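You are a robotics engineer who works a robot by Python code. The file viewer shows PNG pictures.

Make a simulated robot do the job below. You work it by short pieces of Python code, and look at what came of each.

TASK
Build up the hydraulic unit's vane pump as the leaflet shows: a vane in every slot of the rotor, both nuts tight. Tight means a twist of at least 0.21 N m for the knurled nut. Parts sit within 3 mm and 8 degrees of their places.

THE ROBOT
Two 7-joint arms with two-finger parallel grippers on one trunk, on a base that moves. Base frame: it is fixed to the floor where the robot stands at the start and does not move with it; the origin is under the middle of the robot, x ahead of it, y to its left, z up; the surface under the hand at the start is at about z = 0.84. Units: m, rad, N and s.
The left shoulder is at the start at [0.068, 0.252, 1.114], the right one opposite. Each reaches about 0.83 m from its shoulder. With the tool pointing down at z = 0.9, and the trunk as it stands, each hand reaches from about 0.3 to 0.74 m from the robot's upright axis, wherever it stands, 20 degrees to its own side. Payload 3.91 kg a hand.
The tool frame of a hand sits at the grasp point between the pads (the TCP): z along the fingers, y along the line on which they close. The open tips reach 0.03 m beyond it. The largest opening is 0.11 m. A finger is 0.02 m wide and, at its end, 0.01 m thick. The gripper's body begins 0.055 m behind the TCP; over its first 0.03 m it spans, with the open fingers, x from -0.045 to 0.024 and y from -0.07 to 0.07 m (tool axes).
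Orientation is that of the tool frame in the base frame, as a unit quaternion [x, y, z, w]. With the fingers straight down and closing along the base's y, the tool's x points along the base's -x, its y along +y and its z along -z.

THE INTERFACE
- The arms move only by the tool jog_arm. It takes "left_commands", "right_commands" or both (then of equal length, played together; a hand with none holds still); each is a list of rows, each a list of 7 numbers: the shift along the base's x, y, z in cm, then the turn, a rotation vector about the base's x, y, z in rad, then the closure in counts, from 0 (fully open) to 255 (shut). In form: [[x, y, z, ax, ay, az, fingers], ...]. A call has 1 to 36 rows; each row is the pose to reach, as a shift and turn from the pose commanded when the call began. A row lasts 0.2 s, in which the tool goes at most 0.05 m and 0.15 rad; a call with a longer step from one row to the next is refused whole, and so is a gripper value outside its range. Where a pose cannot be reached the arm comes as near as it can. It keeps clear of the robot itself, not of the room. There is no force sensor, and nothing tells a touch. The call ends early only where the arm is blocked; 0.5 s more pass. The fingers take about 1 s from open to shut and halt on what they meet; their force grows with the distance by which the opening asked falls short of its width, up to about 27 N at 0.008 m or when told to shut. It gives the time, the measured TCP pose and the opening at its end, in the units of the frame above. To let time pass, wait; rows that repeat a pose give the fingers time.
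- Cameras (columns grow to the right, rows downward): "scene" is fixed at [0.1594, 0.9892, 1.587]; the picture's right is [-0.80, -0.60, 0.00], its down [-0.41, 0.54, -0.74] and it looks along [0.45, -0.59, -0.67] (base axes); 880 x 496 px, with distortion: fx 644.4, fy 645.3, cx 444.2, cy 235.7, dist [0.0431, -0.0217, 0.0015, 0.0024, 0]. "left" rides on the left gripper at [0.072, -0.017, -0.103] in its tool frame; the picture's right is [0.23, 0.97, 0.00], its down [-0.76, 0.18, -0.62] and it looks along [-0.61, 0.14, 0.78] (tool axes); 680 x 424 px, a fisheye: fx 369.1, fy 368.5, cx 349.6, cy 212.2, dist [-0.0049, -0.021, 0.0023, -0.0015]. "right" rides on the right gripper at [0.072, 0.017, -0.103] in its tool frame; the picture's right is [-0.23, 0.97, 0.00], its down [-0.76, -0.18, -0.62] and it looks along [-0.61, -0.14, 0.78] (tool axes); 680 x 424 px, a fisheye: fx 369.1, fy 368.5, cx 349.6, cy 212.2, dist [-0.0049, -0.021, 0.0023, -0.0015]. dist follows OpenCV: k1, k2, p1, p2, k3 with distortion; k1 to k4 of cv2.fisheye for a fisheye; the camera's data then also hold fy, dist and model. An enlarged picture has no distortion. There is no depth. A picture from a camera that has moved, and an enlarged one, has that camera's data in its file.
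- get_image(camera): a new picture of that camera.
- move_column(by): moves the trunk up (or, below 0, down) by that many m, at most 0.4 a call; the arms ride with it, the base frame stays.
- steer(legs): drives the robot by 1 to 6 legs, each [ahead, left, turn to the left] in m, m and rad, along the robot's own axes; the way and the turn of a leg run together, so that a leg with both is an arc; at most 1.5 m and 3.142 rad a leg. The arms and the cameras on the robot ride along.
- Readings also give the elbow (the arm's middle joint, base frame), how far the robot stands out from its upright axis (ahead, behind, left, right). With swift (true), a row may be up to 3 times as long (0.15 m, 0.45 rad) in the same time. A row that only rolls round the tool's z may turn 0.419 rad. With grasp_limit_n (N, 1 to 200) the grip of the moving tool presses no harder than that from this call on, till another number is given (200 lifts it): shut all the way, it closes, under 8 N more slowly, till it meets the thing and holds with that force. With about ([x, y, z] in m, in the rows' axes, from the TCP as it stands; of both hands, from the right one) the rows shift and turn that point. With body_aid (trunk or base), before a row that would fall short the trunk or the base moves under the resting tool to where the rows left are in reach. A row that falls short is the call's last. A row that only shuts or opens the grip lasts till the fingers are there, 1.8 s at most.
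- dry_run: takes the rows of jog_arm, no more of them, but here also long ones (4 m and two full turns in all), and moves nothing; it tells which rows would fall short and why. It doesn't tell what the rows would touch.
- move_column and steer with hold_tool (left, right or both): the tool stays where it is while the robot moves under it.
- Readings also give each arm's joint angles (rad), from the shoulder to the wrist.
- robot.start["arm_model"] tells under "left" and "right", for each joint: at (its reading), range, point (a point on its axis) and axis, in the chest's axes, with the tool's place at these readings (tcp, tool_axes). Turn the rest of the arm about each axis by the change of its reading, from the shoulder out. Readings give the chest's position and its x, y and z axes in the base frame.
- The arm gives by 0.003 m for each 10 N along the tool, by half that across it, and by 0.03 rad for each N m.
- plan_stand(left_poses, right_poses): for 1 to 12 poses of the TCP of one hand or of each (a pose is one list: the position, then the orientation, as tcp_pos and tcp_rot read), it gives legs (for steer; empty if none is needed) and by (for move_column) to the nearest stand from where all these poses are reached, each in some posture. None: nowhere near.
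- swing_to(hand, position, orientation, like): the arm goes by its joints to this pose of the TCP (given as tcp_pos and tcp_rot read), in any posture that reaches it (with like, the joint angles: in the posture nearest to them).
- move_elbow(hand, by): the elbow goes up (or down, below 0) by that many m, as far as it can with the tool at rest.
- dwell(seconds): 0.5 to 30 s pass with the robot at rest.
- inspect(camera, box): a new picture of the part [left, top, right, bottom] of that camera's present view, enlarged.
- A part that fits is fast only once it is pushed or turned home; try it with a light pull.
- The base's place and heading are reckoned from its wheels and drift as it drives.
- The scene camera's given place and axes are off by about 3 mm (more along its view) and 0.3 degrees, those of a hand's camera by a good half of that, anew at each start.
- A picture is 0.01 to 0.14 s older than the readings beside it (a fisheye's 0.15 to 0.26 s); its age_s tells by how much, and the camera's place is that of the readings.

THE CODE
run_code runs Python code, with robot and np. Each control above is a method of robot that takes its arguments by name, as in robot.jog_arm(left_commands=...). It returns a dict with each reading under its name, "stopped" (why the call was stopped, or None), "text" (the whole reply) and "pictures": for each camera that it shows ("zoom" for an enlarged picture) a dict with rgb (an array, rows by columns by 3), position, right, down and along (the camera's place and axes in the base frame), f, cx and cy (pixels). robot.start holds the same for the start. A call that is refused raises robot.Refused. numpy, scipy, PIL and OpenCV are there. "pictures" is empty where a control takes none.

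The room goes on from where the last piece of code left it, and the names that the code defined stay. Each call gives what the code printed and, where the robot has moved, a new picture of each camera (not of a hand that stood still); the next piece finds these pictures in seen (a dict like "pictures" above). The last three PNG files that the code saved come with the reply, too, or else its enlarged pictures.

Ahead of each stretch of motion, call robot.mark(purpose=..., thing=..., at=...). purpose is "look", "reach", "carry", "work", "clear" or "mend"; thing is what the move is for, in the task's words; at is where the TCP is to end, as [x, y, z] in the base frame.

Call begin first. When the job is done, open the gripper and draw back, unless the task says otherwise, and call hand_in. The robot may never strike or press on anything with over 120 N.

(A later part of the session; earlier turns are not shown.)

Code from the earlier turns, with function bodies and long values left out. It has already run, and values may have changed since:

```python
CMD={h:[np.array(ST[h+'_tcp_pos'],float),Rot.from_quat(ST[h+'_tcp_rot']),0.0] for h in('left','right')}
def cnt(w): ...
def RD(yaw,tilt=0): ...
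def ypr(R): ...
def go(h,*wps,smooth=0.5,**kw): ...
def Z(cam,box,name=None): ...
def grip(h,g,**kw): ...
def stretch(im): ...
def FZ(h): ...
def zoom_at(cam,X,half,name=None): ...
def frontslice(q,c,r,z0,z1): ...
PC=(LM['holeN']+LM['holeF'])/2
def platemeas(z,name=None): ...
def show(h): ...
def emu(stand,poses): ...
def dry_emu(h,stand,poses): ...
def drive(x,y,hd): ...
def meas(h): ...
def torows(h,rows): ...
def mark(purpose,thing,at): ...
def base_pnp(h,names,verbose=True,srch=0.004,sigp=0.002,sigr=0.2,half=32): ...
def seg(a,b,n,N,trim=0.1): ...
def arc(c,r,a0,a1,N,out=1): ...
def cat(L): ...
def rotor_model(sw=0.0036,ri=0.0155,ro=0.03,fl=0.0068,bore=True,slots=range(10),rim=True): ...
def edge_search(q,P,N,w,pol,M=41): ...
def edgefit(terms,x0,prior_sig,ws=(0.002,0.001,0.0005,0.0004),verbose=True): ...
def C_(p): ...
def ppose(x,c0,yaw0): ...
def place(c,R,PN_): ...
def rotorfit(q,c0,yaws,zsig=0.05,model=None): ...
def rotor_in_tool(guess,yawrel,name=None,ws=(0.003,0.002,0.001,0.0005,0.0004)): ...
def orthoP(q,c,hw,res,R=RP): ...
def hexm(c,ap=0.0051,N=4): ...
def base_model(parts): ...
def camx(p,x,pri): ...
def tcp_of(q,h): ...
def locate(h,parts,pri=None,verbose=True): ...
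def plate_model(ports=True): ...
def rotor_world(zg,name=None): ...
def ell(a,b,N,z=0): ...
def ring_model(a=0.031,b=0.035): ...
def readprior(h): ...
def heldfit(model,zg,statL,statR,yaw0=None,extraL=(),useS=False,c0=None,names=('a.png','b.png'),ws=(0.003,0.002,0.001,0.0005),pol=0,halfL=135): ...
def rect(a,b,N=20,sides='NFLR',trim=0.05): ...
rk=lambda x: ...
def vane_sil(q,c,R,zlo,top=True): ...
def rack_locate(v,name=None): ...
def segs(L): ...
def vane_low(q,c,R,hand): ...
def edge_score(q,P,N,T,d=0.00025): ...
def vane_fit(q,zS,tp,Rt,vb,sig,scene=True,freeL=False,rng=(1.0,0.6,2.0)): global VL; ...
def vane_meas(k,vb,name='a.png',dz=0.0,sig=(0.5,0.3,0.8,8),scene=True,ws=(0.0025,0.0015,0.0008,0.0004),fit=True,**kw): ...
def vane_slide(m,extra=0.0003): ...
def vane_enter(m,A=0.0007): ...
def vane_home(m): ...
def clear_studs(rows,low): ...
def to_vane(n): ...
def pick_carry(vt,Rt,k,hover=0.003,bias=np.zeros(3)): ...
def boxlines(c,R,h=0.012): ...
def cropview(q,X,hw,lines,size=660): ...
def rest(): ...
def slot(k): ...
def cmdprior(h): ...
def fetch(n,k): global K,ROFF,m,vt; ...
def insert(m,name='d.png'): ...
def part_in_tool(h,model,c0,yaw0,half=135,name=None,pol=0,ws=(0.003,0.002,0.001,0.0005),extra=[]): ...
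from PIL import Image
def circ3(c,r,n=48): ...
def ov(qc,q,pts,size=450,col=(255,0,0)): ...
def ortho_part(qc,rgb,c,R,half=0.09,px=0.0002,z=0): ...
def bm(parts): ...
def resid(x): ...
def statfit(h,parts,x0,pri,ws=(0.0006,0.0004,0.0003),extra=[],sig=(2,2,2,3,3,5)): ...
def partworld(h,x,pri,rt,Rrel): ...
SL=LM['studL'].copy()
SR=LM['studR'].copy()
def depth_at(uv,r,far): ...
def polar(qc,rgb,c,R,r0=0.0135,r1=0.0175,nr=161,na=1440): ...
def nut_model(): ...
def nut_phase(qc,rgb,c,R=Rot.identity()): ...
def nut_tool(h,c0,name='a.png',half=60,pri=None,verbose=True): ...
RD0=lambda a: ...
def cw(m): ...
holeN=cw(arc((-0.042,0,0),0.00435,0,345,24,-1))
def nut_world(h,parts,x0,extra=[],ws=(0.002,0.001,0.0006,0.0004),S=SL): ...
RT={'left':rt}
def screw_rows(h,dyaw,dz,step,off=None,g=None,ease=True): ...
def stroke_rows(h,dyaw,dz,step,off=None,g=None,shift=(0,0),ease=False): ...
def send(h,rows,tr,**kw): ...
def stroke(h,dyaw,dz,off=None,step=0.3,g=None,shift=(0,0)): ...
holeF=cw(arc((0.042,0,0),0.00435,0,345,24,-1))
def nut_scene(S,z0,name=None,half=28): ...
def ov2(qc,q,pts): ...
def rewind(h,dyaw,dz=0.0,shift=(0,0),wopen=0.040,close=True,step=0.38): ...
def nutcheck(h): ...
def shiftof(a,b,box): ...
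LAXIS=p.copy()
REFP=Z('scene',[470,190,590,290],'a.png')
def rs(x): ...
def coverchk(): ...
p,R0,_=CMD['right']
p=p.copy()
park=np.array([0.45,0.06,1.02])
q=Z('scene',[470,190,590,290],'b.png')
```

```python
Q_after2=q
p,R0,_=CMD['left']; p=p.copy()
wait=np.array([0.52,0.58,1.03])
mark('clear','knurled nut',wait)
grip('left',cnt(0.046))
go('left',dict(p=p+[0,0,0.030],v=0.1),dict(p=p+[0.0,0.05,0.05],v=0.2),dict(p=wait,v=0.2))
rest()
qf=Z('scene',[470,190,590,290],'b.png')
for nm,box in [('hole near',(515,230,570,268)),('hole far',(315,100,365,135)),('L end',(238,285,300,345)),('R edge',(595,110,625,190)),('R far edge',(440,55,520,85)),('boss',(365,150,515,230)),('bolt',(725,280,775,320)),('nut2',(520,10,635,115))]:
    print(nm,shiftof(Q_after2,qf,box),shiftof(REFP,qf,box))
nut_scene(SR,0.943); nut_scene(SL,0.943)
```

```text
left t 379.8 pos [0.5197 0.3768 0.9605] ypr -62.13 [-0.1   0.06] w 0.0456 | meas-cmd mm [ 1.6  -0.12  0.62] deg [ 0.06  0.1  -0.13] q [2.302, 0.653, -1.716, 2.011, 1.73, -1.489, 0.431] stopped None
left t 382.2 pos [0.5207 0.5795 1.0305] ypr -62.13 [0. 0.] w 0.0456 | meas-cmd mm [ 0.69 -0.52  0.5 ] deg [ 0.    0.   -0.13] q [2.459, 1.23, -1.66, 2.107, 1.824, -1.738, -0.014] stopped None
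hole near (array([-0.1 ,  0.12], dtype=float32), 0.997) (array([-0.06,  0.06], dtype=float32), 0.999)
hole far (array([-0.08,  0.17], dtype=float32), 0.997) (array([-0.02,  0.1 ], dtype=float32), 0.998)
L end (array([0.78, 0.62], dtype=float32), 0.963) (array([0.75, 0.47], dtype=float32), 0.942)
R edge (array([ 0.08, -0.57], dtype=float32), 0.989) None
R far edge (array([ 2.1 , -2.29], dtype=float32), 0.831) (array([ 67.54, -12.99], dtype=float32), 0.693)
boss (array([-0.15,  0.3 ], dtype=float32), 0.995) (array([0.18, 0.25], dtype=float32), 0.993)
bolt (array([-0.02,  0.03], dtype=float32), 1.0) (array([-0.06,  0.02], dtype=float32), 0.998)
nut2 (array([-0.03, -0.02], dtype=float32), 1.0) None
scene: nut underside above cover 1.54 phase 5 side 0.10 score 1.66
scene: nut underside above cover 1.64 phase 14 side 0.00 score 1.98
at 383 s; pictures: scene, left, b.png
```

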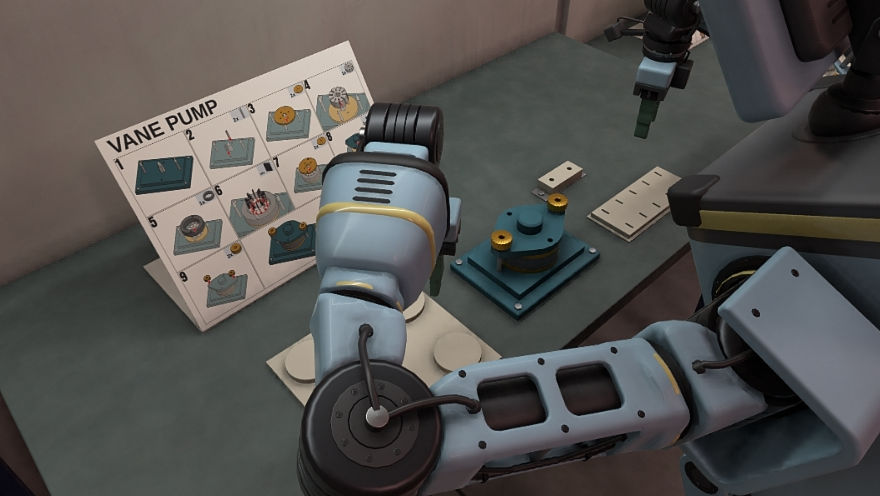

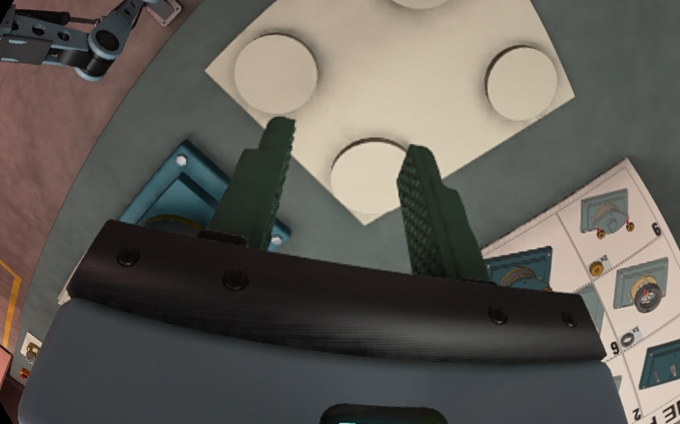

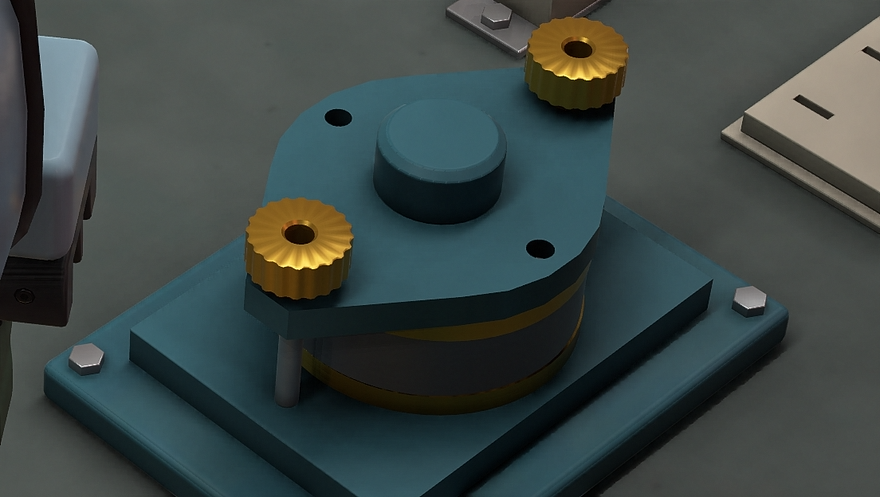

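```python
hn=holeN[0].mean(0); hf=holeF[0].mean(0)
ims=[]
for cam,X,half in [('scene',hn,12),('scene',hf,12),('right',hn,14),('right',hf,14)]:
    try:
        qq=zoom_at(cam,X,half); a=stretch(qq['rgb']); H,W=a.shape[:2]; a=a[:, (W-H)//2:(W-H)//2+H] if W>H else a
        ims.append(np.array(Image.fromarray(a).resize((400,400))))
    except Exception as e:
        print(cam,e); ims.append(np.zeros((400,400,3),np.uint8))
Image.fromarray(np.vstack([np.hstack(ims[:2]),np.hstack(ims[2:])])).save('a.png')
qq=zoom_at('right',PC+[0,-0.02,0.035],80,'b.png')
Image.fromarray(robot.get_image(camera='scene')['pictures']['scene']['rgb']).save('c.png')
```

```text
at 383 s; pictures: a.png, b.png, c.png
```

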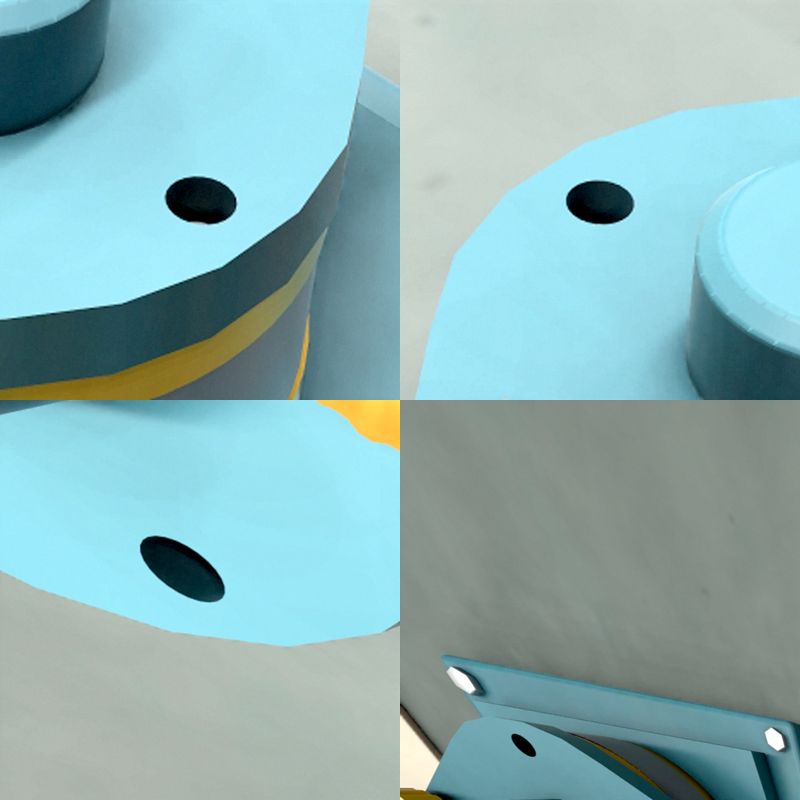

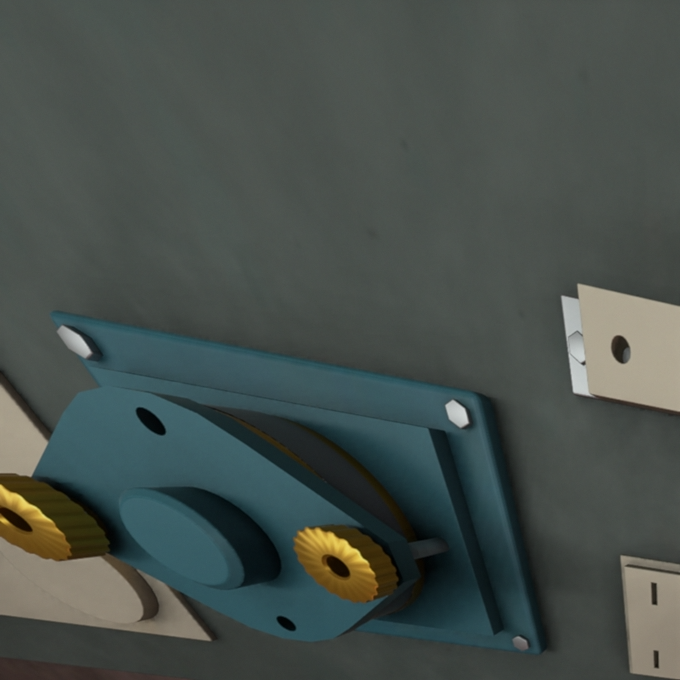

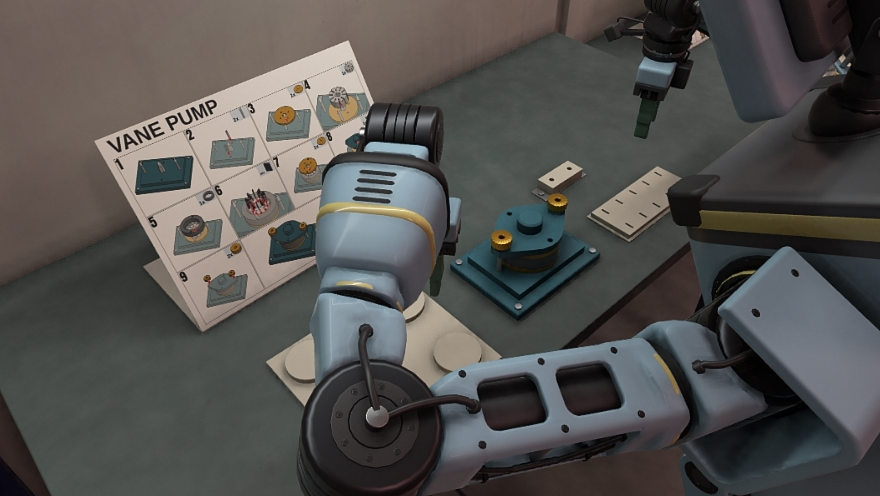

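Request:
hand_in()

```text
Handed in.
```

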